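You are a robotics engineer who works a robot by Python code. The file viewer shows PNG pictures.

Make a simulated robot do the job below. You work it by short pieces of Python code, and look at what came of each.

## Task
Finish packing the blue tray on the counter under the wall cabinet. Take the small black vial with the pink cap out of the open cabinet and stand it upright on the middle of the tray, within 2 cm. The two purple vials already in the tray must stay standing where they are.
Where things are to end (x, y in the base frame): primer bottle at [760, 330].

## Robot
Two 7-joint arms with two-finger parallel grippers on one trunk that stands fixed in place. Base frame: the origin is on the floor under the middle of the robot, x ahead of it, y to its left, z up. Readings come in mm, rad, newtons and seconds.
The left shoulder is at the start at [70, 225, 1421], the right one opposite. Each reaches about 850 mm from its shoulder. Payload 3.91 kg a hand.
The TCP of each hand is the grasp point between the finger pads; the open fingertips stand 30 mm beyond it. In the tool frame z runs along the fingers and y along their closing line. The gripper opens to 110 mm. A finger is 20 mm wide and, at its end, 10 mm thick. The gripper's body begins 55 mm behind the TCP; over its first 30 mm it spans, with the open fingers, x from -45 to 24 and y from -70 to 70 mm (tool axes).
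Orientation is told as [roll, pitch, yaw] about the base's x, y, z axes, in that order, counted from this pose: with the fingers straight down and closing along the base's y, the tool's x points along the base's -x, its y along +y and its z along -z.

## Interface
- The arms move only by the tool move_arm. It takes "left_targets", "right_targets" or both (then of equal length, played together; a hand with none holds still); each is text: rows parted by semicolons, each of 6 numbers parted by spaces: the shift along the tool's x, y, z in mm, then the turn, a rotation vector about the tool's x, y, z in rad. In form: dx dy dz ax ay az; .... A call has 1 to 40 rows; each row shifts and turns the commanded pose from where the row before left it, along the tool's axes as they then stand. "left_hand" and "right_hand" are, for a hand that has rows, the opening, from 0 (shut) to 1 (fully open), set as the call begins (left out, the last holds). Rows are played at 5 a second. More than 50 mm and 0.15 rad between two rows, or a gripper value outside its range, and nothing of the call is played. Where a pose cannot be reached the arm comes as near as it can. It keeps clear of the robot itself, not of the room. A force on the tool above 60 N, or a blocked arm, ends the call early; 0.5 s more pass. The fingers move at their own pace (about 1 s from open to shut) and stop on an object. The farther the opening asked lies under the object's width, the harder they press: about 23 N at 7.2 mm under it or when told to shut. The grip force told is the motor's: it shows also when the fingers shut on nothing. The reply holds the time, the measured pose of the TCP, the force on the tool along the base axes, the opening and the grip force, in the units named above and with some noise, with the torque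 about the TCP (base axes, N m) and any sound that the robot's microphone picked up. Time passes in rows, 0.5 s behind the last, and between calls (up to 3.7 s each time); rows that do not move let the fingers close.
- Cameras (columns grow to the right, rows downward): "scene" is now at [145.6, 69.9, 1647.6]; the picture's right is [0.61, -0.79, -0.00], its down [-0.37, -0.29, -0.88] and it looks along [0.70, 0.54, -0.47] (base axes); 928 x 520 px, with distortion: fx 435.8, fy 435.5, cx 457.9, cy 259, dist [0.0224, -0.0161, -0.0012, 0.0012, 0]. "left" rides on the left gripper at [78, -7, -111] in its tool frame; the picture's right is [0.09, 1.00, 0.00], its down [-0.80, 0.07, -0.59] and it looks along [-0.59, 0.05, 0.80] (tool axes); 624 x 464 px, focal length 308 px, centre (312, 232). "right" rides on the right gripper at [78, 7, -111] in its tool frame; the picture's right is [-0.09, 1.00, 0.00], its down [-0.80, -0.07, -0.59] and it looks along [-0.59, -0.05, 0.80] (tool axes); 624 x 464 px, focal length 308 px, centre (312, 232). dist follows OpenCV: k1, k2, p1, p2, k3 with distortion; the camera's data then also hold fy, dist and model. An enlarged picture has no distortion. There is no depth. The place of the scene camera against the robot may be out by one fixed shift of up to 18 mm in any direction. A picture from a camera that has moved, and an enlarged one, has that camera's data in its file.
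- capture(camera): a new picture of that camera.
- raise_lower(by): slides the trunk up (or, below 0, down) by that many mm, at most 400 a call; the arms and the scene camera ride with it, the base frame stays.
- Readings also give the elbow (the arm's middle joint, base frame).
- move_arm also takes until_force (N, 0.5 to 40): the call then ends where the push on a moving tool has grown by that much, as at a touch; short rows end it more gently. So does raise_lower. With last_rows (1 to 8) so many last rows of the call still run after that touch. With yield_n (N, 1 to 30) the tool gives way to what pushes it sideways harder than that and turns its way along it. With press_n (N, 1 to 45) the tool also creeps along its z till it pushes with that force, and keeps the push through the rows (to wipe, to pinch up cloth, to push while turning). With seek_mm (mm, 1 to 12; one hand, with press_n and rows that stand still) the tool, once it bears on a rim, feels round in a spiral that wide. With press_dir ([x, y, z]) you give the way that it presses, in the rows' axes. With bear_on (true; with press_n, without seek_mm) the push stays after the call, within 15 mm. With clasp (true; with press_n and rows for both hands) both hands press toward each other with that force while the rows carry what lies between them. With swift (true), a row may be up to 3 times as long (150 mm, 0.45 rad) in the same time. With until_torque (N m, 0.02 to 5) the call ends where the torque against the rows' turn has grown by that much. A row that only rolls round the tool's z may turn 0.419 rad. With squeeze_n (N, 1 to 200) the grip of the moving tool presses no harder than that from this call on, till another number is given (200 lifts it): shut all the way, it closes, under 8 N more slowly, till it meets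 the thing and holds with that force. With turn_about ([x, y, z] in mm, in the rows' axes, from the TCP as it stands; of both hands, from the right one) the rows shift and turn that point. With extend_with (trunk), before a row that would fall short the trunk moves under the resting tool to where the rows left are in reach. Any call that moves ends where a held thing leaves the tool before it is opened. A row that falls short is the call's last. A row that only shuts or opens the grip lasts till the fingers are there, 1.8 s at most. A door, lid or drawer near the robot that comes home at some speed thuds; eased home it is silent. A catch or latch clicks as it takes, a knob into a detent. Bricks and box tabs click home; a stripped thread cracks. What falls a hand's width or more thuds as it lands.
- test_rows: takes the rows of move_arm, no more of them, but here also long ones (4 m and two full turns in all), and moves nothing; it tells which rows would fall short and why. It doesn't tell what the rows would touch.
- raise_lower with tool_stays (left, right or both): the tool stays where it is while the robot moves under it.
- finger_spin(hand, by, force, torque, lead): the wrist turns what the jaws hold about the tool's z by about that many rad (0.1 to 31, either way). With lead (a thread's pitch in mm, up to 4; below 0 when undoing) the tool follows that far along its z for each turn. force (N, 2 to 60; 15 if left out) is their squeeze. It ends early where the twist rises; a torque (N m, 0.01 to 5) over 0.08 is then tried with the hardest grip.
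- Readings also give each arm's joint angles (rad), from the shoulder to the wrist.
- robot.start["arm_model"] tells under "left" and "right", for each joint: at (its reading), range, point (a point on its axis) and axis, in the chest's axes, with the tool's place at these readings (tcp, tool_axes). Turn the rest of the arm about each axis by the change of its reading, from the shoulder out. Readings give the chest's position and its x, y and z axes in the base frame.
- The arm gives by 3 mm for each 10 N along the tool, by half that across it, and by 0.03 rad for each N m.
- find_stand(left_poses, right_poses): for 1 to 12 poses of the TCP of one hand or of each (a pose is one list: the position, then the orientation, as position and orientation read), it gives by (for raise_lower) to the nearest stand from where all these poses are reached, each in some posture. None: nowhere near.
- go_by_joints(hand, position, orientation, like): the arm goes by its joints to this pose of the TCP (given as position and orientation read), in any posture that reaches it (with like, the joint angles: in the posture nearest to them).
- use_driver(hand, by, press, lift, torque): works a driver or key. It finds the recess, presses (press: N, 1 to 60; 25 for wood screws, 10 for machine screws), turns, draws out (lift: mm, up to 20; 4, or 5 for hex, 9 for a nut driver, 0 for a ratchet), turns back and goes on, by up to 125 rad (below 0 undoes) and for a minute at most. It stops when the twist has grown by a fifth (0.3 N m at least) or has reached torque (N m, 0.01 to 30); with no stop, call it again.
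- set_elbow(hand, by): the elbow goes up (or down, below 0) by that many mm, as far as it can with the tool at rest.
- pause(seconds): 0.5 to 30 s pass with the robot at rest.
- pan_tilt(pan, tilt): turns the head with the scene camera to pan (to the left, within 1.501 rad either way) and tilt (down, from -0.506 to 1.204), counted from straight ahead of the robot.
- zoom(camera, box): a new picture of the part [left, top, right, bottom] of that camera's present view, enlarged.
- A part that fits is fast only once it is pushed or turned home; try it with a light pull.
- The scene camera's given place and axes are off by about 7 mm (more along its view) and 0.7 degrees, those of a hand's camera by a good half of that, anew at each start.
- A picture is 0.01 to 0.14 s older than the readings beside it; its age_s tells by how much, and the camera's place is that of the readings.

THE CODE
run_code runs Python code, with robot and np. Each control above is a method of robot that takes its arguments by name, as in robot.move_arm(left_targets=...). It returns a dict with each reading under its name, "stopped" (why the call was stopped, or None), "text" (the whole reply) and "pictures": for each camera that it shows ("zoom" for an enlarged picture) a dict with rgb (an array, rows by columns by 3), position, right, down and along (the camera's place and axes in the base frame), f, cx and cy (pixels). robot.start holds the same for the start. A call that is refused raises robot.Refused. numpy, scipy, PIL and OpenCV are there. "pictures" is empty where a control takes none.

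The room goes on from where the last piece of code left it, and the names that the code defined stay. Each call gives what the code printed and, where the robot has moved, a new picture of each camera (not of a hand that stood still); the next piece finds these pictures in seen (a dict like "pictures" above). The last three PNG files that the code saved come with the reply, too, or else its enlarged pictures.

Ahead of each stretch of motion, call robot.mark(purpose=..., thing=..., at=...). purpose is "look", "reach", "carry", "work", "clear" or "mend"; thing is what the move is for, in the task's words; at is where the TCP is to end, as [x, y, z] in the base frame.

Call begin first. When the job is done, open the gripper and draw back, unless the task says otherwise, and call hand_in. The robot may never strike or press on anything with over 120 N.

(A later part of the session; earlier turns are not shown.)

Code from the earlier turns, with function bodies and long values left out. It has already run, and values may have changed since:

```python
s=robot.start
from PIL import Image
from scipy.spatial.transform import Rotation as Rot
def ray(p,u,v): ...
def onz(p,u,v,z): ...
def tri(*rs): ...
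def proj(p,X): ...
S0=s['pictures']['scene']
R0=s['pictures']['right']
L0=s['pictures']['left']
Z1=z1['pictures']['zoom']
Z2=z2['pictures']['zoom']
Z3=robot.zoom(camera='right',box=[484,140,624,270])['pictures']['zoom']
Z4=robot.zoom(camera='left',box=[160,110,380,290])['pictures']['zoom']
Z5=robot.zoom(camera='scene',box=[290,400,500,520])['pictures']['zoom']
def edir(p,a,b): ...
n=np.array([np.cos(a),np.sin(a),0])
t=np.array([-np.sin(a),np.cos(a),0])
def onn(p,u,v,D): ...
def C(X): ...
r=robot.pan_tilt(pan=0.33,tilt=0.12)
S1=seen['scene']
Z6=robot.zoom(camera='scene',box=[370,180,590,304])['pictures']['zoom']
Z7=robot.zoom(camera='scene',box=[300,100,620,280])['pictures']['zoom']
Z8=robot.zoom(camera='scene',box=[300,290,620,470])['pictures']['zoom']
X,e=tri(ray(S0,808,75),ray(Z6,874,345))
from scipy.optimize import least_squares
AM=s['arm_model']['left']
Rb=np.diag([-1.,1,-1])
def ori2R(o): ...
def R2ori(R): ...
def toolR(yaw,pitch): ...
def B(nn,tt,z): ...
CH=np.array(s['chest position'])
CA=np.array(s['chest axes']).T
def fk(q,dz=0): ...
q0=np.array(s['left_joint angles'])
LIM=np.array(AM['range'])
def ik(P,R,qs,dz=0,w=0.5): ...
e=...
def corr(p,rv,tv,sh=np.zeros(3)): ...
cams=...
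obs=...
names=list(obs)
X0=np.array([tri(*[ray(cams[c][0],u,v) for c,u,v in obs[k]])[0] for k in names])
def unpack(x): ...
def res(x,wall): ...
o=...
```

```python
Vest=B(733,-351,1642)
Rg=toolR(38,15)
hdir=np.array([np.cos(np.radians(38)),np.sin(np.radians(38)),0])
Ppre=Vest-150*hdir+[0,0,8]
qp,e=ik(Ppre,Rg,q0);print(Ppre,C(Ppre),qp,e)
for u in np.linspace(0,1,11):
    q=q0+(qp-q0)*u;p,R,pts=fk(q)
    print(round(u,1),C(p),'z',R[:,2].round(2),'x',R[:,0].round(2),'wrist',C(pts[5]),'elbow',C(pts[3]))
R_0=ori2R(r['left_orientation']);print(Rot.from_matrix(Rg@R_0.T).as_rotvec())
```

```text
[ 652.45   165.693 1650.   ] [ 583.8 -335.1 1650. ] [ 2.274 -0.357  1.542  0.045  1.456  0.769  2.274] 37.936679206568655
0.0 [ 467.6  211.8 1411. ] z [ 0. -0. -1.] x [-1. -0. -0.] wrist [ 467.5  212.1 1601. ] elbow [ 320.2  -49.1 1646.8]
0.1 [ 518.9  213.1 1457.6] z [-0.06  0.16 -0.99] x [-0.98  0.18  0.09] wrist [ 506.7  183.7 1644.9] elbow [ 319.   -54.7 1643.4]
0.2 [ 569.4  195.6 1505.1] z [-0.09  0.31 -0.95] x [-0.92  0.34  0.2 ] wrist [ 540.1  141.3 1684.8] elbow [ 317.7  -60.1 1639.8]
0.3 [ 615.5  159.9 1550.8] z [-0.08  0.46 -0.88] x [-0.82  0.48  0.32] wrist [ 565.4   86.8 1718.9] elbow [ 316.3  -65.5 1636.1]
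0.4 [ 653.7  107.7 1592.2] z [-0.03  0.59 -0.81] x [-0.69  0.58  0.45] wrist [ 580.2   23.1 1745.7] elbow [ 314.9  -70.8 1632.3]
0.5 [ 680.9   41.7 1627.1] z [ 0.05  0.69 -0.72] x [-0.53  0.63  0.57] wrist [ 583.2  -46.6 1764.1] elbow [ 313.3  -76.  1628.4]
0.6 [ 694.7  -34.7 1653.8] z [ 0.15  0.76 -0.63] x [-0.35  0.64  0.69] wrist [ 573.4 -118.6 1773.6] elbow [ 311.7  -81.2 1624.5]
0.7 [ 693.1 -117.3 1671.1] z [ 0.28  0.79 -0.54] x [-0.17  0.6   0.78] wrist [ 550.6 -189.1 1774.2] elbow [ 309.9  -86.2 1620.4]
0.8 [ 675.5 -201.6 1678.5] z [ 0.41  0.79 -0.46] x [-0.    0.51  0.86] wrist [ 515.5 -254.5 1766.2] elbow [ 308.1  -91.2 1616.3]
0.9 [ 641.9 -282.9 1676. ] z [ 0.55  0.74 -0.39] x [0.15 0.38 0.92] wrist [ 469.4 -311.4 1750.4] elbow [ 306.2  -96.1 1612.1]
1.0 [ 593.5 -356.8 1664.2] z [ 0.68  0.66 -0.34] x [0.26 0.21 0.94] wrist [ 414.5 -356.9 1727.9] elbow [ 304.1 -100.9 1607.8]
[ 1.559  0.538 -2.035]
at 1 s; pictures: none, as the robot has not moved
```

```python
rng=np.random.default_rng(0)
def allik(P,R,dz=0,N=40):
    out=[]
    for i in range(N):
        qs=rng.uniform(LIM[:,0],LIM[:,1]);q,e=ik(P,R,qs,dz,w=0.2)
        if e<1: out.append(q)
    out.sort(key=lambda q:q[2]);return out
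def show(P,R,dz=0,N=30):
    print('POSE',np.round(P),C(P),dz)
    for q in allik(P,R,dz,N): print('  ',q.round(2),'elbow',fk(q,dz)[2][3].round(),'margin',np.minimum(q-LIM[:,0],LIM[:,1]-q).min().round(2))
show(Ppre,Rg);show(Vest-12*Rg[:,2],Rg)
Rp=toolR(55,15);show(np.array([760,330,970])-12*Rp[:,2],Rp,-300)
```

```text
POSE [ 652.  166. 1650.] [ 583.8 -335.1 1650. ] 0
   [ 2.69 -0.17 -2.56  1.07 -1.27  0.16 -0.07] elbow [ 213.  163. 1678.] margin 0.01
   [ 2.57 -0.05 -2.26  0.98 -1.46 -0.12 -0.2 ] elbow [ 242.  195. 1665.] margin 0.01
   [ 2.57 -0.05 -2.26  0.98 -1.46 -0.12 -0.2 ] elbow [ 242.  195. 1665.] margin 0.01
   [ 1.72  0.26 -1.02  1.3   0.38 -1.88 -2.53] elbow [ 359.  286. 1475.] margin 0.13
   [ 1.67  0.24 -0.86  1.32 -0.03 -1.87 -2.23] elbow [ 362.  282. 1462.] margin 0.14
   [ 1.65  0.21 -0.77  1.31 -0.29 -1.87 -2.05] elbow [ 363.  275. 1458.] margin 0.13
   [ 1.65  0.21 -0.76  1.3  -0.32 -1.87 -2.02] elbow [ 364.  274. 1458.] margin 0.13
   [ 1.64  0.2  -0.73  1.3  -0.39 -1.88 -1.97] elbow [ 364.  271. 1458.] margin 0.13
   [ 1.64  0.17 -0.66  1.27 -0.59 -1.89 -1.82] elbow [ 365.  263. 1457.] margin 0.12
POSE [ 762.  251. 1645.] [ 721.5 -349.8 1645.1] 0
   [ 2.17 -0.15 -2.15  0.14 -1.19 -0.25 -0.79] elbow [ 319.  165. 1577.] margin 0.1
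   [ 2.18 -0.08 -1.92  0.22 -1.18 -0.47 -0.87] elbow [ 318.  183. 1585.] margin 0.18
   [ 1.98  0.18 -1.09  0.59 -0.91 -1.24 -1.38] elbow [ 340.  261. 1548.] margin 0.55
   [ 1.79  0.23 -0.87  0.82 -0.36 -1.44 -1.97] elbow [ 355.  278. 1496.] margin 0.57
   [ 1.74  0.22 -0.85  0.85 -0.04 -1.46 -2.26] elbow [ 359.  275. 1483.] margin 0.55
   [ 1.71  0.06 -0.77  0.7   0.72 -1.36 -2.99] elbow [ 365.  229. 1476.] margin 0.01
   [ 1.74 -0.07 -0.6   0.54  0.97 -1.18  2.99] elbow [ 361.  193. 1488.] margin 0.01
   [ 1.74 -0.07 -0.6   0.54  0.97 -1.18  2.99] elbow [ 361.  193. 1488.] margin 0.01
   [ 1.74 -0.07 -0.6   0.54  0.97 -1.18  2.99] elbow [ 361.  193. 1488.] margin 0.01
   [ 1.74 -0.07 -0.6   0.54  0.97 -1.18  2.99] elbow [ 361.  193. 1488.] margin 0.01
   [ 1.74 -0.07 -0.6   0.54  0.97 -1.18  2.99] elbow [ 361.  193. 1488.] margin 0.01
   [ 1.78 -0.16 -0.4   0.43  1.07 -1.    2.83] elbow [ 354.  170. 1501.] margin 0.17
   [ 1.82 -0.21 -0.25  0.37  1.12 -0.86  2.74] elbow [ 348.  159. 1512.] margin 0.2
   [ 1.94 -0.27  0.15  0.23  1.18 -0.5   2.57] elbow [ 333.  148. 1543.] margin 0.13
   [ 1.95 -0.27  0.21  0.21  1.18 -0.46  2.55] elbow [ 331.  148. 1547.] margin 0.13
   [ 1.98 -0.28  0.3   0.18  1.18 -0.37  2.52] elbow [ 328.  149. 1554.] margin 0.12
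   [ 2.02 -0.27  0.43  0.14  1.19 -0.27  2.48] elbow [ 324.  152. 1563.] margin 0.1
   [ 2.03 -0.27  0.46  0.12  1.19 -0.23  2.47] elbow [ 323.  154. 1566.] margin 0.09
   [ 2.11 -0.23  0.89  0.04  1.18  0.14  2.31] elbow [ 317.  172. 1583.] margin 0.01
   [ 2.04 -0.39  1.14  0.44  1.07  0.29  1.99] elbow [ 319.  128. 1556.] margin 0.01
   [ 2.04 -0.39  1.14  0.44  1.07  0.29  1.99] elbow [ 319.  128. 1556.] margin 0.01
POSE [753. 321. 973.] [ 764.  -294.1  973.1] -300
   [ 1.77 -0.   -2.56  0.7  -1.25 -0.44  0.2 ] elbow [ 367.  213. 1163.] margin 0.01
   [ 1.71  0.11 -2.21  0.69 -1.27 -0.74  0.01] elbow [ 368.  243. 1150.] margin 0.2
   [ 1.68  0.15 -2.08  0.69 -1.26 -0.87 -0.06] elbow [ 368.  254. 1143.] margin 0.21
   [ 1.52  0.32 -1.59  0.81 -1.07 -1.29 -0.46] elbow [ 360.  302. 1106.] margin 0.39
   [ 1.48  0.36 -1.5   0.86 -0.97 -1.37 -0.59] elbow [ 356.  313. 1095.] margin 0.5
   [ 1.43  0.4  -1.43  0.92 -0.83 -1.43 -0.75] elbow [ 351.  324. 1084.] margin 0.58
   [ 1.25  0.45 -1.36  1.04  0.36 -1.5  -1.85] elbow [ 334.  339. 1036.] margin 0.51
   [ 1.35  0.46 -1.36  1.02 -0.48 -1.49 -1.1 ] elbow [ 341.  341. 1064.] margin 0.52
   [ 1.28  0.48 -1.36  1.06  0.01 -1.51 -1.54] elbow [ 334.  346. 1047.] margin 0.49
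   [ 1.29  0.48 -1.36  1.06 -0.02 -1.51 -1.51] elbow [ 335.  346. 1048.] margin 0.49
   [ 1.23  0.43 -1.36  1.01  0.54 -1.48 -2.01] elbow [ 335.  332. 1030.] margin 0.52
   [ 1.06  0.04 -0.71  0.69  1.26 -0.87 -2.99] elbow [338. 224. 986.] margin 0.01
   [ 1.06  0.04 -0.71  0.69  1.26 -0.87 -2.99] elbow [338. 224. 986.] margin 0.01
   [ 1.04 -0.33  0.27  0.79  1.12 -0.01  2.75] elbow [326. 133. 994.] margin 0.07
   [ 1.06 -0.39  0.43  0.83  1.04  0.1   2.64] elbow [ 323.  118. 1000.] margin 0.01
   [ 1.06 -0.39  0.43  0.83  1.04  0.1   2.64] elbow [ 323.  118. 1000.] margin 0.01
   [ 1.06 -0.39  0.43  0.83  1.04  0.1   2.64] elbow [ 323.  118. 1000.] margin 0.01
   [ 1.06 -0.39  0.43  0.83  1.04  0.1   2.64] elbow [ 323.  118. 1000.] margin 0.01
   [ 1.06 -0.39  0.43  0.83  1.04  0.1   2.64] elbow [ 323.  118. 1000.] margin 0.01
   [ 1.06 -0.39  0.43  0.83  1.04  0.1   2.64] elbow [ 323.  118. 1000.] margin 0.01
   [ 1.06 -0.39  0.43  0.83  1.04  0.1   2.64] elbow [ 323.  118. 1000.] margin 0.01
at 1 s; pictures: none, as the robot has not moved
```

```python
Rpre=toolR(35,15)
qp,e=ik(Ppre,Rpre,np.array([1.67,0.24,-0.86,1.32,-0.03,-1.87,-2.23]));print(qp,e)
P0=np.array(r['left_position'])
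for u in np.linspace(0,1,21):
    q=q0+(qp-q0)*u;p,R,pts=fk(q)
    d=(Ppre-P0)/np.linalg.norm(Ppre-P0)
    print(round(u,2),p.round(),C(p),'z',R[:,2].round(2),'x',R[:,0].round(2),'wrist',C(pts[5]),'elbow',pts[3].round(),round(np.linalg.norm(np.cross(p-P0,d))))
def rows_from(poses,P,R):
    out=[]
    for P2,R2 in poses:
        out.append(np.r_[R.T@(P2-P),Rot.from_matrix(R.T@R2).as_rotvec()]);P,R=P2,R2
    return out
def txt(rows): return '; '.join(' '.join(f'{v:.5f}' for v in w) for w in rows)
rv=Rot.from_matrix(R_0.T@Rpre).as_rotvec()
poses=[(P0+(Ppre-P0)*u,R_0@Rot.from_rotvec(rv*u).as_matrix()) for u in np.linspace(0,1,21)[1:]]
print(robot.test_rows(left_targets=txt(rows_from(poses,P0,R_0)))['text'])
```

```text
[ 1.638  0.248 -0.819  1.356 -0.038 -1.841 -2.263] 0.00016352580365854838
0.0 [ 188.  478. 1411.] [ 467.6  211.8 1411. ] z [ 0. -0. -1.] x [-1. -0. -0.] wrist [ 467.5  212.1 1601. ] elbow [ 264.  188. 1647.] 4
0.05 [ 180.  523. 1436.] [ 493.2  250.2 1435.9] z [ 0.04  0.2  -0.98] x [-0.99  0.12 -0.02] wrist [ 461.   228.1 1621.8] elbow [ 272.  193. 1641.] 48
0.1 [ 165.  565. 1472.] [ 512.2  290.8 1471.7] z [ 0.04  0.41 -0.91] x [-0.97  0.25  0.06] wrist [ 452.   240.6 1644.8] elbow [ 279.  199. 1635.] 102
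0.15 [ 147.  601. 1519.] [ 523.5  329.4 1518.7] z [ 0.02  0.61 -0.79] x [-0.91  0.33  0.23] wrist [ 441.   248.7 1669.6] elbow [ 286.  204. 1628.] 161
0.2 [ 126.  626. 1576.] [ 526.6  361.8 1576. ] z [-0.03  0.78 -0.63] x [-0.81  0.35  0.47] wrist [ 428.4  251.8 1695.8] elbow [ 293.  209. 1621.] 224
0.25 [ 108.  639. 1642.] [ 521.9  383.7 1641.7] z [-0.09  0.9  -0.43] x [-0.65  0.27  0.71] wrist [ 414.8  249.3 1722.9] elbow [ 300.  214. 1613.] 289
0.3 [  95.  636. 1713.] [ 510.8  391.2 1713.1] z [-0.13  0.97 -0.19] x [-0.41  0.13  0.9 ] wrist [ 400.7  240.9 1750.1] elbow [ 307.  219. 1605.] 354
0.35 [  90.  619. 1786.] [ 495.2  381.9 1786.4] z [-0.16  0.99  0.05] x [-0.1  -0.07  0.99] wrist [ 386.8  226.2 1776.7] elbow [ 313.  224. 1597.] 415
0.4 [  96.  587. 1857.] [ 477.5  354.2 1857.3] z [-0.15  0.94  0.29] x [ 0.25 -0.25  0.94] wrist [ 373.5  205.1 1801.8] elbow [ 319.  229. 1588.] 468
0.45 [ 116.  542. 1921.] [ 460.2  308.2 1921.3] z [-0.11  0.85  0.51] x [ 0.58 -0.36  0.73] wrist [ 361.6  177.9 1824.4] elbow [ 325.  233. 1579.] 509
0.5 [ 149.  487. 1974.] [ 445.9  245.9 1974.1] z [-0.01  0.73  0.69] x [ 0.84 -0.37  0.41] wrist [ 351.6  144.9 1843.7] elbow [ 331.  238. 1569.] 535
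0.55 [ 195.  426. 2012.] [ 436.6  170.4 2011.7] z [0.12 0.58 0.81] x [ 0.97 -0.24  0.03] wrist [ 343.8  106.5 1858.7] elbow [ 336.  242. 1559.] 542
0.6 [ 251.  364. 2032.] [ 433.6   86.1 2031.6] z [0.28 0.43 0.86] x [ 0.95  0.01 -0.31] wrist [ 338.7   63.6 1868.5] elbow [ 341.  247. 1549.] 530
0.65 [ 315.  304. 2032.] [ 437.8   -1.6 2032. ] z [0.45 0.3  0.84] x [ 0.78  0.33 -0.53] wrist [ 336.6   17.1 1872.3] elbow [ 345.  252. 1538.] 498
0.7 [ 383.  250. 2013.] [ 449.   -87.2 2013.1] z [0.62 0.2  0.76] x [ 0.5   0.64 -0.58] wrist [ 337.5  -31.9 1869.5] elbow [ 349.  256. 1527.] 448
0.75 [ 450.  206. 1976.] [ 466.4 -165.4 1976.2] z [0.78 0.14 0.61] x [ 0.18  0.88 -0.44] wrist [ 341.6  -82.2 1859.6] elbow [ 352.  261. 1516.] 383
0.8 [ 512.  174. 1924.] [ 488.4 -231.7 1924.2] z [0.89 0.14 0.43] x [-0.09  0.99 -0.13] wrist [ 348.7 -132.5 1842.1] elbow [ 356.  265. 1504.] 308
0.85 [ 565.  154. 1861.] [ 513.3 -282.8 1860.9] z [0.96 0.18 0.23] x [-0.24  0.94  0.26] wrist [ 358.7 -181.3 1817.1] elbow [ 358.  270. 1492.] 227
0.9 [ 607.  147. 1791.] [ 538.8 -316.9 1791. ] z [0.96 0.27 0.03] x [-0.23  0.74  0.63] wrist [ 371.3 -227.4 1784.7] elbow [ 360.  275. 1479.] 146
0.95 [ 637.  152. 1719.] [ 563.  -333.8 1719.2] z [ 0.9   0.4  -0.14] x [-0.07  0.45  0.89] wrist [ 386.1 -269.5 1745.1] elbow [ 361.  280. 1467.] 69
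1.0 [ 652.  166. 1650.] [ 583.8 -335.1 1650. ] z [ 0.79  0.55 -0.26] x [0.21 0.15 0.97] wrist [ 402.6 -306.1 1699.1] elbow [ 362.  285. 1454.] 0
left hand would fall short: row 1, 2, 3, 4, 5, 6, 7, 8, 9, 10 (row 1: the arm would meet the robot's body; short by 9.0 mm and 0.035 rad; another posture of the arm reaches the last pose; with extend_with the robot looks for a place from which the rows are in reach)
at 1 s; pictures: scene
```

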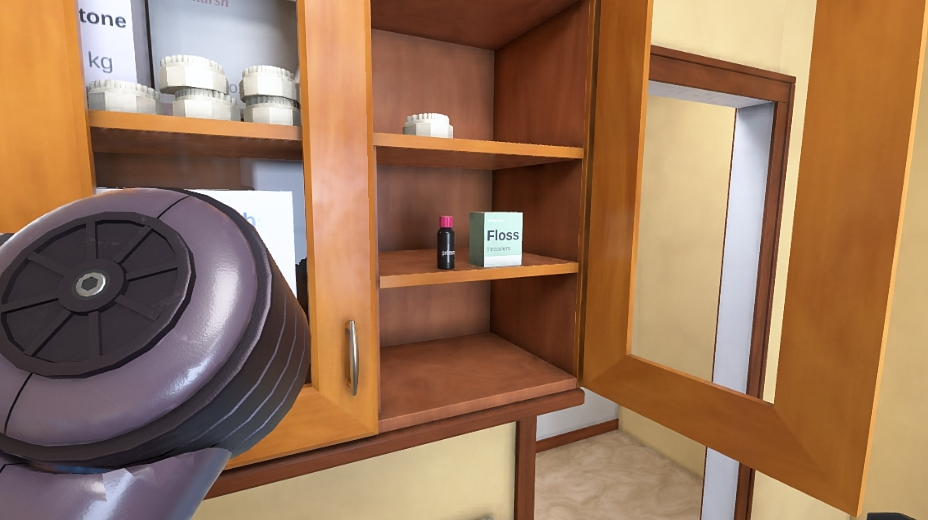

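```python
AX=np.array(AM['axis']);AX/=np.linalg.norm(AX,axis=1)[:,None];PT=np.array(AM['point'])
def fkv(Q,dz=0):
    N=len(Q);R=np.tile(np.eye(3),(N,1,1));T=np.zeros((N,3));pts=[]
    for i in range(7):
        pts.append(R@PT[i]+T)
        Ri=Rot.from_rotvec(np.outer(Q[:,i]-AM['at'][i],AX[i])).as_matrix()
        T=np.einsum('nij,nj->ni',R,PT[i]-Ri@PT[i])+T;R=R@Ri
    W=lambda p:p@CA.T+CH+[0,0,dz]
    return W(R@np.array(AM['tcp'])+T),CA@R@np.array(AM['tool_axes']).T,[W(p) for p in pts]
HP=np.array([[0,65,30],[0,-65,30],[24,80,-55],[24,-80,-55],[-45,80,-55],[-45,-80,-55],[100,0,-100]],float)
qend=qp.copy();K=16
def pres(x):
    Q=np.vstack([q0,x.reshape(-1,7),qend]);p,R,pts=fkv(Q)
    dq=np.diff(Q,axis=0)*[1,1,1,1,.8,.8,.5]
    dr=Rot.from_matrix(np.transpose(R[:-1],(0,2,1))@R[1:]).as_rotvec()
    hp=p[:,None,:]+np.einsum('nij,kj->nki',R,HP)
    lim_n=np.where(hp@t>-280,585,625)
    m=np.minimum(Q-LIM[:,0],LIM[:,1]-Q)[1:-1]
    want=np.minimum(0.25,0.07*np.arange(1,K+1))[:,None]
    return np.r_[dq.ravel(),np.diff(p,axis=0).ravel()/130,np.diff(p,2,axis=0).ravel()/40,2*np.diff(Q,2,axis=0).ravel(),.7*dr.ravel(),np.maximum(0,hp@n-lim_n).ravel()/20,3*np.maximum(0,want-m).ravel(),np.maximum(0,190+np.minimum(np.arange(K+2)*10,60)-pts[3][:,1])/30]
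o=least_squares(pres,np.linspace(q0,qend,K+2)[1:-1].ravel())
Q=np.vstack([q0,o.x.reshape(-1,7),qend]);p,R,pts=fkv(Q)
for i in range(len(Q)): print(Q[i].round(2),p[i].round(),C(p[i]).round(),'z',R[i][:,2].round(2),'x',R[i][:,0].round(2),'el',pts[3][i].round(),'wr',pts[5][i].round())
print(np.linalg.norm(np.diff(p,axis=0),axis=1).sum(),np.linalg.norm(Rot.from_matrix(np.transpose(R[:-1],(0,2,1))@R[1:]).as_rotvec(),axis=1).sum())
from scipy.interpolate import CubicSpline
cs=CubicSpline(np.linspace(0,1,K+2),Q)
N=38;U=np.linspace(0,1,N+1);p,R,_=fkv(cs(U));p=p+np.outer(1-U,P0-p[0])
rows1=rows_from(list(zip(p[1:],R[1:])),P0,R_0)
print(max(np.linalg.norm(w[:3]) for w in rows1),max(np.linalg.norm(w[3:]) for w in rows1))
print(robot.test_rows(left_targets=txt(rows1)))
```

```text
[ 2.4  -0.19  1.2   2.13  1.46  0.95  2.55] [ 188.  478. 1411.] [ 468.  212. 1411.] z [ 0. -0. -1.] x [-1. -0. -0.] el [ 264.  188. 1647.] wr [ 188.  478. 1601.]
[ 2.11 -0.16  1.11  1.95  1.45  1.1   2.31] [ 168.  505. 1440.] [ 472.  246. 1440.] z [-0.46  0.08 -0.88] x [-0.85  0.23  0.47] el [ 322.  194. 1581.] wr [ 256.  490. 1608.]
[ 1.79 -0.12  1.    1.86  1.39  1.21  2.05] [ 158.  522. 1473.] [ 477.  265. 1473.] z [-0.8   0.13 -0.59] x [-0.53  0.32  0.79] el [ 359.  206. 1497.] wr [ 309.  497. 1585.]
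[ 1.5  -0.07  0.85  1.83  1.3   1.23  1.78] [ 160.  525. 1507.] [ 480.  266. 1507.] z [-0.95  0.16 -0.28] x [-0.21  0.35  0.91] el [ 370.  218. 1413.] wr [ 340.  495. 1560.]
[ 1.25 -0.03  0.67  1.86  1.23  1.19  1.49] [ 174.  515. 1540.] [ 483.  249. 1540.] z [-0.98  0.21 -0.03] x [0.05 0.38 0.93] el [ 359.  229. 1342.] wr [ 359.  475. 1546.]
[1.05 0.02 0.48 1.92 1.16 1.09 1.19] [ 196.  496. 1572.] [ 486.  220. 1572.] z [-0.94  0.3   0.18] x [0.29 0.39 0.88] el [ 338.  240. 1287.] wr [ 374.  439. 1539.]
[0.88 0.07 0.29 2.   1.1  0.96 0.89] [ 225.  470. 1602.] [ 489.  180. 1602.] z [-0.84  0.4   0.37] x [0.52 0.39 0.76] el [ 313.  252. 1246.] wr [ 385.  393. 1532.]
[0.76 0.14 0.12 2.08 1.05 0.79 0.57] [ 260.  439. 1629.] [ 492.  134. 1629.] z [-0.67  0.49  0.55] x [0.74 0.37 0.57] el [ 288.  269. 1219.] wr [ 388.  346. 1523.]
[ 0.68  0.21 -0.03  2.15  0.99  0.59  0.25] [ 299.  406. 1653.] [ 497.   84. 1653.] z [-0.45  0.53  0.72] x [0.89 0.36 0.29] el [ 268.  288. 1205.] wr [ 384.  306. 1516.]
[ 0.64  0.29 -0.15  2.22  0.94  0.35 -0.06] [ 339.  371. 1673.] [ 502.   30. 1672.] z [-0.19  0.51  0.84] x [ 0.92  0.39 -0.03] el [ 257.  308. 1201.] wr [ 375.  274. 1513.]
[ 0.65  0.36 -0.24  2.27  0.89  0.07 -0.36] [ 381.  335. 1688.] [ 506.  -25. 1688.] z [0.09 0.45 0.89] x [ 0.83  0.46 -0.32] el [ 256.  326. 1208.] wr [ 364.  249. 1519.]
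[ 0.71  0.41 -0.31  2.29  0.83 -0.25 -0.65] [ 421.  298. 1698.] [ 510.  -79. 1698.] z [0.36 0.35 0.86] x [ 0.63  0.59 -0.5 ] el [ 264.  339. 1222.] wr [ 352.  232. 1534.]
[ 0.81  0.44 -0.35  2.29  0.76 -0.6  -0.92] [ 459.  263. 1701.] [ 513. -131. 1701.] z [0.61 0.24 0.76] x [ 0.37  0.76 -0.54] el [ 281.  347. 1245.] wr [ 343.  217. 1558.]
[ 0.96  0.45 -0.4   2.24  0.66 -0.96 -1.18] [ 495.  230. 1699.] [ 516. -180. 1699.] z [0.81 0.15 0.57] x [ 0.11  0.91 -0.39] el [ 304.  348. 1278.] wr [ 342.  202. 1591.]
[ 1.13  0.42 -0.46  2.13  0.54 -1.3  -1.42] [ 530.  202. 1692.] [ 521. -224. 1692.] z [0.94 0.12 0.32] x [-0.09  0.99 -0.09] el [ 328.  341. 1319.] wr [ 352.  179. 1631.]
[ 1.31  0.38 -0.54  1.94  0.38 -1.59 -1.67] [ 566.  180. 1680.] [ 532. -265. 1680.] z [0.98 0.17 0.04] x [-0.18  0.93  0.33] el [ 347.  326. 1366.] wr [ 379.  146. 1672.]
[ 1.49  0.31 -0.66  1.68  0.2  -1.78 -1.94] [ 606.  167. 1666.] [ 551. -302. 1666.] z [ 0.92  0.33 -0.18] x [-0.09  0.66  0.75] el [ 359.  306. 1413.] wr [ 430.  103. 1701.]
[ 1.64  0.25 -0.82  1.36 -0.04 -1.84 -2.26] [ 652.  166. 1650.] [ 584. -335. 1650.] z [ 0.79  0.55 -0.26] x [0.21 0.15 0.97] el [ 362.  285. 1454.] wr [ 502.   60. 1699.]
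810.3547185407665 7.0276773678785895
25.64469597074559 0.3309179680849329
{'stopped': None, 'text': 'every row is in reach', 'every row is in reach': '', 'pictures': {}}
at 1 s; pictures: scene
```

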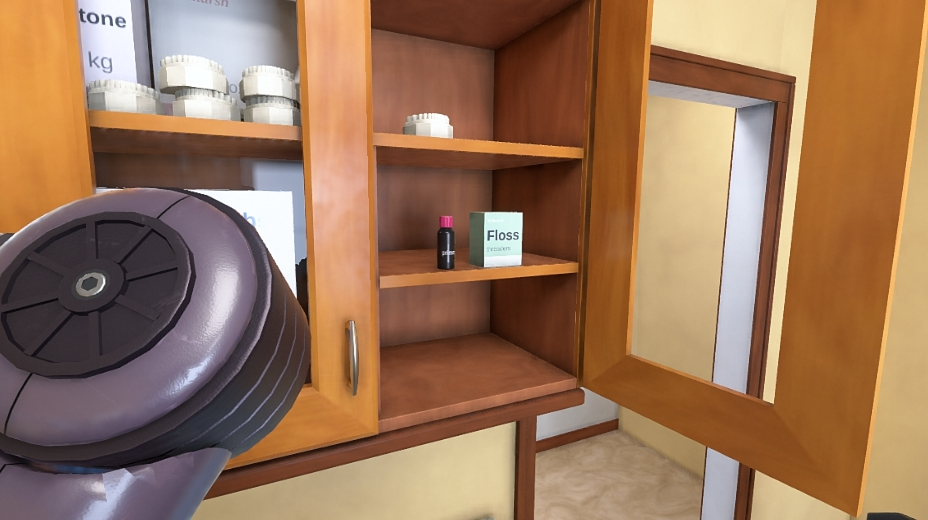

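```python
def bez(P,u):
    P=[np.array(x,float) for x in P]
    while len(P)>1: P=[a_*(1-u)+b_*u for a_,b_ in zip(P[:-1],P[1:])]
    return P[0]
def stats(poses,P,R):
    rows=rows_from(poses,P,R)
    HP2=np.vstack([HP,[[0,0,-190]]]);rad=np.r_[np.zeros(len(HP)),70]
    mx=0
    for p_,R_ in poses:
        hp=p_+HP2@R_.T;m=hp@t>-260
        if m.any(): mx=max(mx,(hp@n+rad)[m].max())
    return rows,round(sum(np.linalg.norm(w[:3]) for w in rows)),round(sum(np.linalg.norm(w[3:]) for w in rows),2),round(mx)
Pg=Vest-12*Rg[:,2]
rvs=Rot.from_matrix(R_0.T@Rpre).as_rotvec();rvl=rvs*(1-2*np.pi/np.linalg.norm(rvs))
for nm,rv in (('short',rvs),('long',rvl)):
  for c in (B(500,0,1450),B(540,100,1380),B(540,100,1550),B(560,0,1300)):
    for pw in (0.7,1,1.6):
        poses=[(bez([P0,c,Ppre],u),R_0@Rot.from_rotvec(rv*u**pw).as_matrix()) for u in np.linspace(0,1,25)[1:]]
        rows,L,A,mx=stats(poses,P0,R_0)
        print(nm,C(c),pw,L,A,mx,robot.test_rows(left_targets=txt(rows_from(poses+[(Pg,Rg)],P0,R_0)))['text'][:230])
```

```text
short [ 500.   -0. 1450.] 0.7 608 2.66 612 left hand would fall short: row 1, 2, 3, 4, 5, 6, 7, 8, 9, 10, 11, 12, 13, 14, 15, 16, 17, 18, 19, 20, 21, 22, 23, 24, 25 (row 1: the arm would meet the robot's body; short by 9.0 mm and 0.14 rad; another posture of the arm reache
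short [ 500.   -0. 1450.] 1 608 2.66 610 left hand would fall short: row 2, 3, 4, 5, 6, 7, 8, 9, 10, 11, 12, 13, 14, 15, 16, 17, 18, 19, 20, 21, 22, 23, 24, 25 (row 2: the arm would meet the robot's body; short by 18.0 mm and 0.105 rad; another posture of the arm reaches
short [ 500.   -0. 1450.] 1.6 608 2.66 608 left hand would fall short: row 2, 3, 4, 5, 6, 7, 8, 9, 10, 11, 12, 13, 14, 15, 16, 17, 18, 19, 20, 21, 22, 23, 24, 25 (row 2: the arm would meet the robot's body; short by 14.0 mm and 0.017 rad; another posture of the arm reaches
short [ 540.  100. 1380.] 0.7 616 2.66 615 left hand would fall short: row 2, 3, 4, 5, 6, 7, 8, 9, 10, 11, 12, 13, 14, 15, 16, 17, 18, 19, 20, 21, 22, 23, 24, 25 (row 2: the arm would meet the robot's body; short by 12.0 mm and 0.175 rad; another posture of the arm reaches
short [ 540.  100. 1380.] 1 616 2.66 613 left hand would fall short: row 2, 3, 4, 5, 6, 7, 8, 9, 10, 11, 12, 13, 14, 15, 16, 17, 18, 19, 20, 21, 22, 23, 24, 25 (row 2: the arm would meet the robot's body; short by 5.0 mm and 0.035 rad; another posture of the arm reaches 
short [ 540.  100. 1380.] 1.6 616 2.66 622 left hand would fall short: row 4, 5, 6, 7, 8, 9, 10, 11, 12, 13, 14, 15, 16, 17, 18, 19, 20, 21, 22, 23, 24, 25 (row 4: the arm would meet the robot's body; short by 13.0 mm and 0.052 rad; another posture of the arm reaches the l
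short [ 540.  100. 1550.] 0.7 615 2.66 615 left hand would fall short: row 2, 3, 4, 5, 6, 7, 8, 9, 10, 11, 12, 13, 14, 15, 16, 17, 18, 19, 20, 21, 22, 23, 24, 25 (row 2: the arm would meet the robot's body; short by 17.0 mm and 0.175 rad; another posture of the arm reaches
short [ 540.  100. 1550.] 1 615 2.66 613 left hand would fall short: row 2, 3, 4, 5, 6, 7, 8, 9, 10, 11, 12, 13, 14, 15, 16, 17, 18, 19, 20, 21, 22, 23, 24, 25 (row 2: the arm would meet the robot's body; short by 17.0 mm and 0.105 rad; another posture of the arm reaches
short [ 540.  100. 1550.] 1.6 615 2.66 622 left hand would fall short: row 3, 4, 5, 6, 7, 8, 9, 10, 11, 12, 13, 14, 15, 16, 17, 18, 19, 20, 21, 22, 23, 24, 25 (row 3: the arm would meet the robot's body; short by 18.0 mm and 0.052 rad; another posture of the arm reaches th
short [ 560.   -0. 1300.] 0.7 648 2.66 617 left hand would fall short: row 1, 2, 3, 4, 5, 6, 7, 8, 9, 10, 11, 12, 13, 14, 15, 16, 17, 18, 19, 20, 21, 22, 23, 24, 25 (row 1: the arm would meet the robot's body; short by 3.0 mm and 0.052 rad; another posture of the arm reach
short [ 560.   -0. 1300.] 1 648 2.66 620 left hand would fall short: row 2, 3, 4, 5, 6, 7, 8, 9, 10, 11, 12, 13, 14, 15, 16, 17, 18, 19, 20, 21, 22, 23, 24, 25 (row 2: the arm would meet the robot's body; short by 19.0 mm and 0.105 rad; another posture of the arm reaches
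short [ 560.   -0. 1300.] 1.6 648 2.66 630 left hand would fall short: row 3, 4, 5, 6, 7, 8, 9, 10, 11, 12, 13, 14, 15, 16, 17, 18, 19, 20, 21, 22, 23, 24, 25 (row 3: the arm would meet the robot's body; short by 18.0 mm and 0.035 rad; another posture of the arm reaches th
long [ 500.   -0. 1450.] 0.7 608 3.62 621 left hand would fall short: row 2, 3, 4, 5, 6, 7, 8, 9, 10, 11, 12, 13, 14, 15, 16, 17, 18, 19, 20, 21, 22, 23, 24, 25 (row 2: joint 1, 7 at its end (1 is at the shoulder); short by 14.0 mm and 0.192 rad; another posture of the ar
long [ 500.   -0. 1450.] 1 608 3.62 623 left hand would fall short: row 3, 4, 5, 6, 7, 8, 9, 10, 11, 12, 13, 14, 15, 16, 17, 18, 19, 20, 21, 22, 23, 24, 25 (row 3: joint 1, 7 at its end (1 is at the shoulder); short by 11.0 mm and 0.07 rad; another posture of the arm re
long [ 500.   -0. 1450.] 1.6 608 3.62 628 left hand would fall short: row 5, 6, 7, 8, 9, 10, 11, 12, 13, 14, 15, 16, 17, 18, 19, 20, 21, 22, 23, 24, 25 (row 5: joint 1, 7 at its end (1 is at the shoulder); short by 12.0 mm and 0.052 rad; another posture of the arm reaches
long [ 540.  100. 1380.] 0.7 616 3.62 625 left hand would fall short: row 2, 3, 4, 5, 6, 7, 8, 9, 10, 11, 12, 13, 14, 15, 16, 17, 18, 19, 20, 21, 22, 23, 24, 25 (row 2: joint 1, 7 at its end (1 is at the shoulder); short by 7.0 mm and 0.14 rad; another posture of the arm 
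long [ 540.  100. 1380.] 1 616 3.62 629 left hand would fall short: row 4, 5, 6, 7, 8, 9, 10, 11, 12, 13, 14, 15, 16, 17, 18, 19, 20, 21, 22, 23, 24, 25 (row 4: joint 1, 7 at its end (1 is at the shoulder); short by 14.0 mm and 0.157 rad; another posture of the arm reac
long [ 540.  100. 1380.] 1.6 616 3.62 635 left hand would fall short: row 6, 7, 8, 9, 10, 11, 12, 13, 14, 15, 16, 17, 18, 19, 20, 21, 22, 23, 24, 25 (row 6: joint 1, 7 at its end (1 is at the shoulder); short by 9.0 mm and 0.052 rad; another posture of the arm reaches the
long [ 540.  100. 1550.] 0.7 615 3.62 625 left hand would fall short: row 2, 3, 4, 5, 6, 7, 8, 9, 10, 11, 12, 13, 14, 15, 16, 17, 18, 19, 20, 21, 22, 23, 24, 25 (row 2: joint 1, 7 at its end (1 is at the shoulder); short by 14.0 mm and 0.209 rad; another posture of the ar
long [ 540.  100. 1550.] 1 615 3.62 629 left hand would fall short: row 3, 4, 5, 6, 7, 8, 9, 10, 11, 12, 13, 14, 15, 16, 17, 18, 19, 20, 21, 22, 23, 24, 25 (row 3: joint 1, 7 at its end (1 is at the shoulder); short by 14.0 mm and 0.105 rad; another posture of the arm r
long [ 540.  100. 1550.] 1.6 615 3.62 635 left hand would fall short: row 5, 6, 7, 8, 9, 10, 11, 12, 13, 14, 15, 16, 17, 18, 19, 20, 21, 22, 23, 24, 25 (row 5: joint 1, 7 at its end (1 is at the shoulder); short by 16.0 mm and 0.087 rad; another posture of the arm reaches
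long [ 560.   -0. 1300.] 0.7 648 3.62 631 left hand would fall short: row 2, 3, 4, 5, 6, 7, 8, 9, 10, 11, 12, 13, 14, 15, 16, 17, 18, 19, 20, 21, 22, 23, 24, 25 (row 2: joint 1, 7 at its end (1 is at the shoulder); short by 10.0 mm and 0.14 rad; another posture of the arm
long [ 560.   -0. 1300.] 1 648 3.62 635 left hand would fall short: row 4, 5, 6, 7, 8, 9, 10, 11, 12, 13, 14, 15, 16, 17, 18, 19, 20, 21, 22, 23, 24, 25 (row 4: joint 1, 7 at its end (1 is at the shoulder); short by 19.0 mm and 0.14 rad; another posture of the arm reach
long [ 560.   -0. 1300.] 1.6 648 3.62 639 left hand would fall short: row 6, 7, 8, 9, 10, 11, 12, 13, 14, 15, 16, 17, 18, 19, 20, 21, 22, 23, 24, 25 (row 6: joint 1, 7 at its end (1 is at the shoulder); short by 11.0 mm and 0.052 rad; another posture of the arm reaches th
at 1 s; pictures: scene
```

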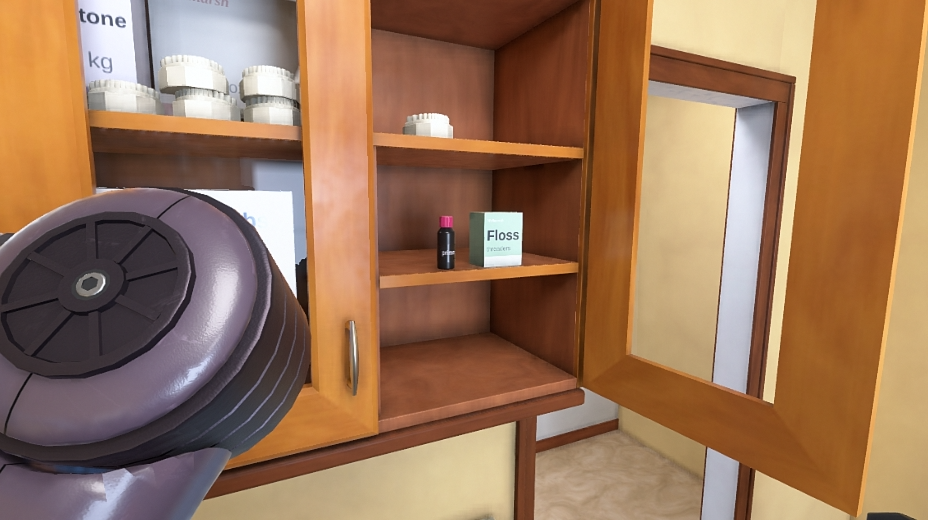

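```python
import time
K=12
def pres2(x,wr):
    Q=np.vstack([q0,x.reshape(-1,7),qend]);p,R,pts=fkv(Q)
    dq=np.diff(Q,axis=0)*[1,1,1,1,.8,.8,.5]
    dr=Rot.from_matrix(np.transpose(R[:-1],(0,2,1))@R[1:]).as_rotvec()
    hp=p[:,None,:]+np.einsum('nij,kj->nki',R,HP)
    lim_n=590+35*np.clip((-hp@t-230)/80,0,1)
    m=np.minimum(Q-LIM[:,0],LIM[:,1]-Q)[1:-1]
    want=np.minimum(0.17,0.07*np.arange(1,K+1))[:,None]
    return np.r_[dq.ravel(),np.diff(p,axis=0).ravel()/110,np.diff(p,2,axis=0).ravel()/50,1.5*np.diff(Q,2,axis=0).ravel(),wr*dr.ravel(),np.maximum(0,hp@n-lim_n).ravel()/15,np.maximum(0,pts[5]@n-520)/15,6*np.maximum(0,want-m).ravel(),np.maximum(0,188+np.minimum(np.arange(K+2)*10,50)-pts[3][:,1])/20]
cands=[];t0=time.time()
for i in range(14):
    U=np.linspace(0,1,K+2)[1:-1]
    init=np.linspace(q0,qend,K+2)[1:-1]+np.outer(np.sin(np.pi*U),rng.normal(0,1.0,7))
    o=least_squares(pres2,np.clip(init,LIM[:,0],LIM[:,1]).ravel(),args=(2.0,),max_nfev=50)
    Q=np.vstack([q0,o.x.reshape(-1,7),qend])
    cs=CubicSpline(np.linspace(0,1,K+2),Q);U=np.linspace(0,1,37);p,R,_=fkv(cs(U));p=p+np.outer(1-U,P0-p[0])
    poses=list(zip(p[1:],R[1:]));rows,L,A,mx=stats(poses,P0,R_0)
    tx=robot.test_rows(left_targets=txt(rows_from(poses+[(Pg,Rg)],P0,R_0)))['text']
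    cands.append((o.cost,Q,L,A,mx,tx));print(i,round(o.cost,2),L,A,mx,tx[:200])
    if time.time()-t0>80: break
```

```text
0 10.73 868 5.18 603 left hand would fall short: row 34, 35, 36, 37 (row 34: joint 2, 5 at its end (1 is at the shoulder); short by 8.0 mm and 0.07 rad; another posture of the arm reaches the last pose; with extend_with t
1 10.73 868 5.18 603 left hand would fall short: row 34, 35, 36, 37 (row 34: joint 2, 5 at its end (1 is at the shoulder); short by 8.0 mm and 0.07 rad; another posture of the arm reaches the last pose; with extend_with t
2 10.73 868 5.18 603 left hand would fall short: row 34, 35, 36, 37 (row 34: joint 2, 5 at its end (1 is at the shoulder); short by 8.0 mm and 0.07 rad; another posture of the arm reaches the last pose; with extend_with t
3 10.73 868 5.18 603 left hand would fall short: row 34, 35, 36, 37 (row 34: joint 2, 5 at its end (1 is at the shoulder); short by 8.0 mm and 0.07 rad; another posture of the arm reaches the last pose; with extend_with t
4 15.48 944 7.96 603 every row is in reach
5 10.73 868 5.18 603 left hand would fall short: row 34, 35, 36, 37 (row 34: joint 2, 5 at its end (1 is at the shoulder); short by 8.0 mm and 0.07 rad; another posture of the arm reaches the last pose; with extend_with t
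6 10.73 868 5.18 603 left hand would fall short: row 34, 35, 36, 37 (row 34: joint 2, 5 at its end (1 is at the shoulder); short by 8.0 mm and 0.07 rad; another posture of the arm reaches the last pose; with extend_with t
7 10.73 868 5.18 603 left hand would fall short: row 34, 35, 36, 37 (row 34: joint 2, 5 at its end (1 is at the shoulder); short by 8.0 mm and 0.07 rad; another posture of the arm reaches the last pose; with extend_with t
8 10.73 868 5.18 603 left hand would fall short: row 34, 35, 36, 37 (row 34: joint 2, 5 at its end (1 is at the shoulder); short by 8.0 mm and 0.07 rad; another posture of the arm reaches the last pose; with extend_with t
9 10.73 868 5.18 603 left hand would fall short: row 34, 35, 36, 37 (row 34: joint 2, 5 at its end (1 is at the shoulder); short by 8.0 mm and 0.07 rad; another posture of the arm reaches the last pose; with extend_with t
10 10.73 868 5.18 603 left hand would fall short: row 34, 35, 36, 37 (row 34: joint 2, 5 at its end (1 is at the shoulder); short by 8.0 mm and 0.07 rad; another posture of the arm reaches the last pose; with extend_with t
11 10.73 868 5.18 603 left hand would fall short: row 34, 35, 36, 37 (row 34: joint 2, 5 at its end (1 is at the shoulder); short by 8.0 mm and 0.07 rad; another posture of the arm reaches the last pose; with extend_with t
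12 10.73 868 5.18 603 left hand would fall short: row 34, 35, 36, 37 (row 34: joint 2, 5 at its end (1 is at the shoulder); short by 8.0 mm and 0.07 rad; another posture of the arm reaches the last pose; with extend_with t
13 10.73 868 5.18 603 left hand would fall short: row 34, 35, 36, 37 (row 34: joint 2, 5 at its end (1 is at the shoulder); short by 8.0 mm and 0.07 rad; another posture of the arm reaches the last pose; with extend_with t
at 1 s; pictures: scene
```

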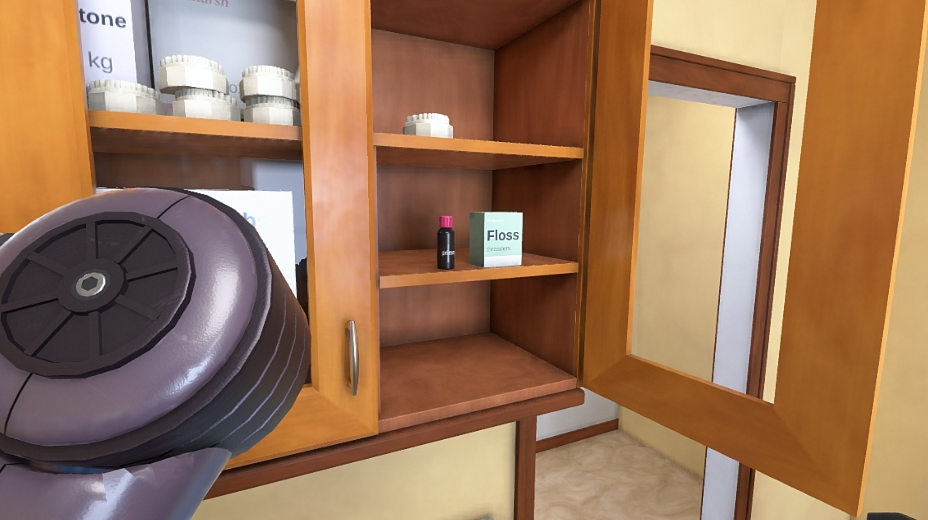

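```python
def showQ(Q):
    p,R,pts=fkv(Q)
    for i in range(len(Q)): print(Q[i].round(2),p[i].round(),C(p[i]).round(),'z',R[i][:,2].round(2),'x',R[i][:,0].round(2),'el',pts[3][i].round(),'wr',pts[5][i].round())
showQ(cands[0][1])
# free end posture
def pres3(x,wr,Pe,Re):
    Q=np.vstack([q0,x.reshape(-1,7)]);p,R,pts=fkv(Q);K1=len(Q)-1
    dq=np.diff(Q,axis=0)*[1,1,1,1,.8,.8,.5]
    dr=Rot.from_matrix(np.transpose(R[:-1],(0,2,1))@R[1:]).as_rotvec()
    hp=p[:,None,:]+np.einsum('nij,kj->nki',R,HP)
    lim_n=590+45*np.clip((-hp@t-200)/80,0,1)
    m=np.minimum(Q-LIM[:,0],LIM[:,1]-Q)[1:]
    want=np.minimum(0.1,0.05*np.arange(1,K1+1))[:,None]
    ely=np.interp(pts[3][:,2],[1450,1600],[110,190])
    return np.r_[dq.ravel(),np.diff(p,axis=0).ravel()/110,np.diff(p,2,axis=0).ravel()/50,1.5*np.diff(Q,2,axis=0).ravel(),wr*dr.ravel(),np.maximum(0,hp@n-lim_n).ravel()/15,np.maximum(0,pts[5]@n-520)/15,8*np.maximum(0,want-m).ravel(),np.maximum(0,ely-pts[3][:,1])/10,(p[-1]-Pe),100*Rot.from_matrix(R[-1]@Re.T).as_rotvec()]
c2=[]
for yaw,pit,Pe in ((20,10,B(590,-300,1645)),(10,10,B(580,-270,1645)),(25,12,B(600,-315,1645))):
    Re=toolR(yaw,pit)
    qe,e=ik(Pe,Re,np.array([1.5,-0.3,0.3,1.2,1.0,-0.8,2.0]));print(qe,e)
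    o=least_squares(pres3,np.linspace(q0,qe,K+2)[1:].ravel(),args=(2.0,Pe,Re),max_nfev=80)
    Q=np.vstack([q0,o.x.reshape(-1,7)])
    cs=CubicSpline(np.linspace(0,1,K+2),Q);U=np.linspace(0,1,31);p,R,_=fkv(cs(U));p=p+np.outer(1-U,P0-p[0])
    poses=list(zip(p[1:],R[1:]));rows,L,A,mx=stats(poses,P0,R_0)
    tx=robot.test_rows(left_targets=txt(rows_from(poses+[(Pg,Rg)],P0,R_0)))['text']
    c2.append(Q);print(yaw,round(o.cost,2),L,A,mx,tx[:300]);showQ(Q)
```

```text
eaches the last pose; with extend_with the robot looks for a place from which the rows are in reach)
[ 2.4  -0.19  1.2   2.13  1.46  0.95  2.55] [ 188.  478. 1411.] [ 468.  212. 1411.] z [ 0. -0. -1.] x [-1. -0. -0.] el [ 264.  188. 1647.] wr [ 188.  478. 1601.]
[ 2.25 -0.18  1.1   2.07  1.43  0.87  2.43] [ 183.  510. 1427.] [ 487.  239. 1427.] z [-0.11  0.16 -0.98] x [-0.99  0.05  0.12] el [ 297.  189. 1614.] wr [ 204.  480. 1614.]
[ 2.01 -0.25  0.95  2.09  1.38  0.76  2.32] [ 187.  528. 1450.] [ 502.  249. 1450.] z [-0.23  0.39 -0.89] x [-0.96  0.07  0.28] el [ 331.  168. 1558.] wr [ 231.  454. 1619.]
[ 1.76 -0.29  0.75  2.14  1.37  0.64  2.24] [ 199.  531. 1477.] [ 512.  243. 1477.] z [-0.3   0.6  -0.74] x [-0.9   0.07  0.42] el [ 352.  151. 1491.] wr [ 256.  417. 1618.]
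[ 1.51 -0.31  0.54  2.19  1.37  0.52  2.19] [ 218.  524. 1505.] [ 521.  224. 1505.] z [-0.32  0.78 -0.54] x [-0.83  0.04  0.55] el [ 359.  143. 1421.] wr [ 278.  376. 1608.]
[ 1.29 -0.31  0.32  2.24  1.37  0.43  2.15] [ 246.  504. 1531.] [ 527.  191. 1531.] z [-0.27  0.9  -0.33] x [-0.76  0.01  0.65] el [ 351.  140. 1358.] wr [ 297.  333. 1594.]
[ 1.11 -0.31  0.12  2.28  1.37  0.35  2.11] [ 279.  475. 1555.] [ 531.  147. 1555.] z [-0.17  0.98 -0.13] x [-0.69 -0.02  0.72] el [ 335.  137. 1312.] wr [ 311.  289. 1581.]
[ 0.99 -0.3  -0.05  2.29  1.37  0.28  2.07] [ 318.  437. 1576.] [ 532.   92. 1576.] z [-0.02  1.    0.03] x [-0.63 -0.04  0.78] el [ 320.  134. 1282.] wr [ 322.  247. 1570.]
[ 0.92 -0.3  -0.2   2.27  1.37  0.19  2.03] [ 360.  393. 1595.] [ 532.   32. 1594.] z [0.15 0.98 0.16] x [-0.56 -0.05  0.83] el [ 308.  132. 1264.] wr [ 332.  208. 1563.]
[ 0.89 -0.3  -0.31  2.22  1.37  0.08  2.  ] [ 405.  346. 1610.] [ 531.  -33. 1610.] z [0.32 0.91 0.26] x [-0.49 -0.07  0.87] el [ 302.  130. 1257.] wr [ 343.  173. 1561.]
[ 0.9  -0.3  -0.38  2.14  1.36 -0.06  1.97] [ 452.  298. 1624.] [ 532. -100. 1624.] z [0.5  0.81 0.32] x [-0.41 -0.1   0.91] el [ 303.  129. 1259.] wr [ 358.  144. 1564.]
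[ 0.96 -0.3  -0.4   2.02  1.36 -0.25  1.94] [ 504.  254. 1635.] [ 538. -168. 1635.] z [0.65 0.69 0.31] x [-0.31 -0.13  0.94] el [ 312.  128. 1273.] wr [ 380.  123. 1575.]
[ 1.1  -0.33 -0.35  1.82  1.4  -0.48  1.89] [ 563.  217. 1644.] [ 556. -236. 1644.] z [0.8  0.56 0.2 ] x [-0.15 -0.13  0.98] el [ 329.  122. 1310.] wr [ 410.  111. 1606.]
[ 1.44 -0.39 -0.09  1.43  1.58 -0.84  1.77] [ 632.  195. 1645.] [ 590. -300. 1645.] z [ 0.93  0.34 -0.17] x [0.16 0.06 0.99] el [ 346.  108. 1405.] wr [ 457.  131. 1678.]
[ 1.333 -0.391 -0.012  1.675  1.456 -1.013  1.664] 22.781770918998664
10 11.36 665 3.54 641 left hand would fall short: row 6, 29, 30, 31 (row 6: the arm would meet the robot's body; short by 12.0 mm and 0.122 rad; another posture of the arm reaches the last pose; with extend_with the robot looks for a place from which the rows are in reach)
[ 2.4  -0.19  1.2   2.13  1.46  0.95  2.55] [ 188.  478. 1411.] [ 468.  212. 1411.] z [ 0. -0. -1.] x [-1. -0. -0.] el [ 264.  188. 1647.] wr [ 188.  478. 1601.]
[ 2.24 -0.18  1.09  2.08  1.43  0.86  2.42] [ 184.  511. 1426.] [ 488.  239. 1426.] z [-0.1   0.17 -0.98] x [-0.99  0.06  0.11] el [ 297.  189. 1614.] wr [ 202.  479. 1613.]
[ 2.02 -0.25  0.94  2.1   1.38  0.73  2.31] [ 189.  530. 1448.] [ 504.  249. 1448.] z [-0.2   0.4  -0.89] x [-0.96  0.08  0.26] el [ 330.  168. 1558.] wr [ 227.  453. 1618.]
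[ 1.77 -0.29  0.75  2.16  1.37  0.59  2.22] [ 201.  534. 1474.] [ 516.  244. 1474.] z [-0.25  0.62 -0.74] x [-0.92  0.09  0.39] el [ 352.  152. 1492.] wr [ 249.  416. 1615.]
[ 1.52 -0.31  0.54  2.22  1.37  0.46  2.16] [ 220.  528. 1502.] [ 525.  226. 1502.] z [-0.26  0.8  -0.54] x [-0.85  0.08  0.52] el [ 359.  144. 1422.] wr [ 269.  376. 1605.]
[ 1.29 -0.31  0.32  2.29  1.37  0.35  2.12] [ 245.  509. 1528.] [ 530.  195. 1528.] z [-0.2   0.92 -0.33] x [-0.79  0.05  0.62] el [ 351.  140. 1360.] wr [ 283.  334. 1591.]
[ 1.12 -0.31  0.12  2.35  1.37  0.25  2.08] [ 277.  480. 1552.] [ 533.  152. 1552.] z [-0.08  0.99 -0.13] x [-0.72  0.03  0.69] el [ 336.  137. 1313.] wr [ 291.  292. 1577.]
[ 0.99 -0.3  -0.05  2.38  1.37  0.15  2.03] [ 312.  443. 1574.] [ 532.  100. 1574.] z [0.08 1.   0.04] x [-0.66  0.03  0.75] el [ 320.  135. 1281.] wr [ 296.  254. 1566.]
[ 0.91 -0.3  -0.2   2.38  1.36  0.05  1.99] [ 351.  400. 1593.] [ 531.   43. 1593.] z [0.26 0.95 0.18] x [-0.59  0.01  0.81] el [ 306.  132. 1261.] wr [ 301.  220. 1559.]
[ 0.87 -0.3  -0.3   2.36  1.34 -0.08  1.94] [ 392.  354. 1609.] [ 528.  -19. 1609.] z [0.44 0.85 0.28] x [-0.52 -0.01  0.86] el [ 298.  130. 1251.] wr [ 308.  192. 1556.]
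[ 0.86 -0.3  -0.35  2.3   1.32 -0.25  1.9 ] [ 436.  308. 1624.] [ 527.  -82. 1624.] z [0.61 0.72 0.34] x [-0.43 -0.05  0.9 ] el [ 298.  130. 1250.] wr [ 320.  171. 1560.]
[ 0.92 -0.3  -0.36  2.2   1.32 -0.45  1.83] [ 483.  265. 1636.] [ 531. -146. 1636.] z [0.76 0.57 0.32] x [-0.32 -0.11  0.94] el [ 307.  129. 1265.] wr [ 340.  157. 1575.]
[ 1.08 -0.33 -0.29  2.01  1.4  -0.69  1.7 ] [ 538.  230. 1644.] [ 547. -209. 1644.] z [0.89 0.42 0.19] x [-0.15 -0.14  0.98] el [ 327.  122. 1305.] wr [ 370.  151. 1608.]
[ 1.46 -0.41  0.03  1.6   1.69 -0.98  1.45] [ 604.  210. 1645.] [ 580. -270. 1645.] z [ 0.97  0.17 -0.17] x [0.17 0.03 0.99] el [ 345.  106. 1410.] wr [ 420.  177. 1677.]
[ 1.438 -0.391 -0.092  1.32   1.456 -0.772  1.952] 15.670151687375476
25 8.03 710 3.42 633 left hand would fall short: row 6, 29, 30, 31 (row 6: the arm would meet the robot's body; short by 14.0 mm and 0.122 rad; another posture of the arm reaches the last pose; with extend_with the robot looks for a place from which the rows are in reach)
[ 2.4  -0.19  1.2   2.13  1.46  0.95  2.55] [ 188.  478. 1411.] [ 468.  212. 1411.] z [ 0. -0. -1.] x [-1. -0. -0.] el [ 264.  188. 1647.] wr [ 188.  478. 1601.]
[ 2.24 -0.18  1.09  2.07  1.44  0.87  2.45] [ 184.  512. 1430.] [ 488.  240. 1430.] z [-0.11  0.17 -0.98] x [-0.99  0.04  0.12] el [ 298.  189. 1613.] wr [ 204.  479. 1616.]
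[ 1.99 -0.26  0.92  2.09  1.38  0.75  2.35] [ 189.  529. 1456.] [ 504.  248. 1456.] z [-0.23  0.42 -0.87] x [-0.96  0.04  0.28] el [ 333.  164. 1551.] wr [ 234.  448. 1622.]
[ 1.71 -0.3   0.7   2.15  1.37  0.61  2.29] [ 205.  530. 1486.] [ 516.  238. 1486.] z [-0.3   0.65 -0.7 ] x [-0.91  0.02  0.42] el [ 354.  148. 1476.] wr [ 262.  407. 1618.]
[ 1.43 -0.31  0.46  2.2   1.37  0.5   2.26] [ 230.  517. 1515.] [ 525.  212. 1515.] z [-0.31  0.82 -0.47] x [-0.84 -0.01  0.54] el [ 357.  141. 1398.] wr [ 289.  361. 1605.]
[ 1.2  -0.31  0.23  2.24  1.37  0.41  2.24] [ 264.  491. 1543.] [ 532.  169. 1543.] z [-0.25  0.94 -0.24] x [-0.78 -0.05  0.63] el [ 344.  138. 1335.] wr [ 311.  313. 1588.]
[ 1.04 -0.31  0.03  2.25  1.37  0.34  2.22] [ 306.  454. 1566.] [ 536.  113. 1566.] z [-0.11  0.99 -0.04] x [-0.72 -0.06  0.69] el [ 326.  135. 1292.] wr [ 328.  265. 1573.]
[ 0.94 -0.3  -0.14  2.23  1.37  0.26  2.2 ] [ 353.  409. 1586.] [ 538.   47. 1586.] z [0.05 0.99 0.12] x [-0.66 -0.05  0.75] el [ 311.  133. 1268.] wr [ 343.  220. 1563.]
[ 0.89 -0.3  -0.27  2.17  1.37  0.16  2.17] [ 403.  359. 1602.] [ 539.  -23. 1602.] z [0.24 0.94 0.23] x [-0.59 -0.05  0.8 ] el [ 303.  131. 1258.] wr [ 358.  179. 1558.]
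[ 0.9  -0.3  -0.35  2.08  1.37  0.03  2.15] [ 454.  307. 1616.] [ 540.  -96. 1616.] z [0.42 0.86 0.3 ] x [-0.51 -0.05  0.86] el [ 303.  129. 1258.] wr [ 375.  144. 1559.]
[ 0.94 -0.3  -0.4   1.97  1.36 -0.14  2.13] [ 505.  258. 1627.] [ 542. -166. 1627.] z [0.58 0.75 0.32] x [-0.42 -0.06  0.91] el [ 309.  129. 1268.] wr [ 394.  116. 1566.]
[ 1.02 -0.3  -0.41  1.83  1.36 -0.33  2.1 ] [ 555.  217. 1637.] [ 550. -230. 1637.] z [0.72 0.63 0.29] x [-0.3  -0.09  0.95] el [ 321.  128. 1289.] wr [ 418.   97. 1582.]
[ 1.18 -0.33 -0.35  1.63  1.4  -0.54  2.03] [ 604.  191. 1644.] [ 567. -283. 1644.] z [0.83 0.53 0.15] x [-0.12 -0.08  0.99] el [ 336.  121. 1330.] wr [ 446.   90. 1616.]
[ 1.5  -0.39 -0.1   1.26  1.57 -0.78  1.89] [ 650.  191. 1645.] [ 600. -315. 1645.] z [ 0.89  0.41 -0.21] x [0.19 0.09 0.98] el [ 346.  109. 1421.] wr [ 482.  113. 1684.]
at 1 s; pictures: scene
```

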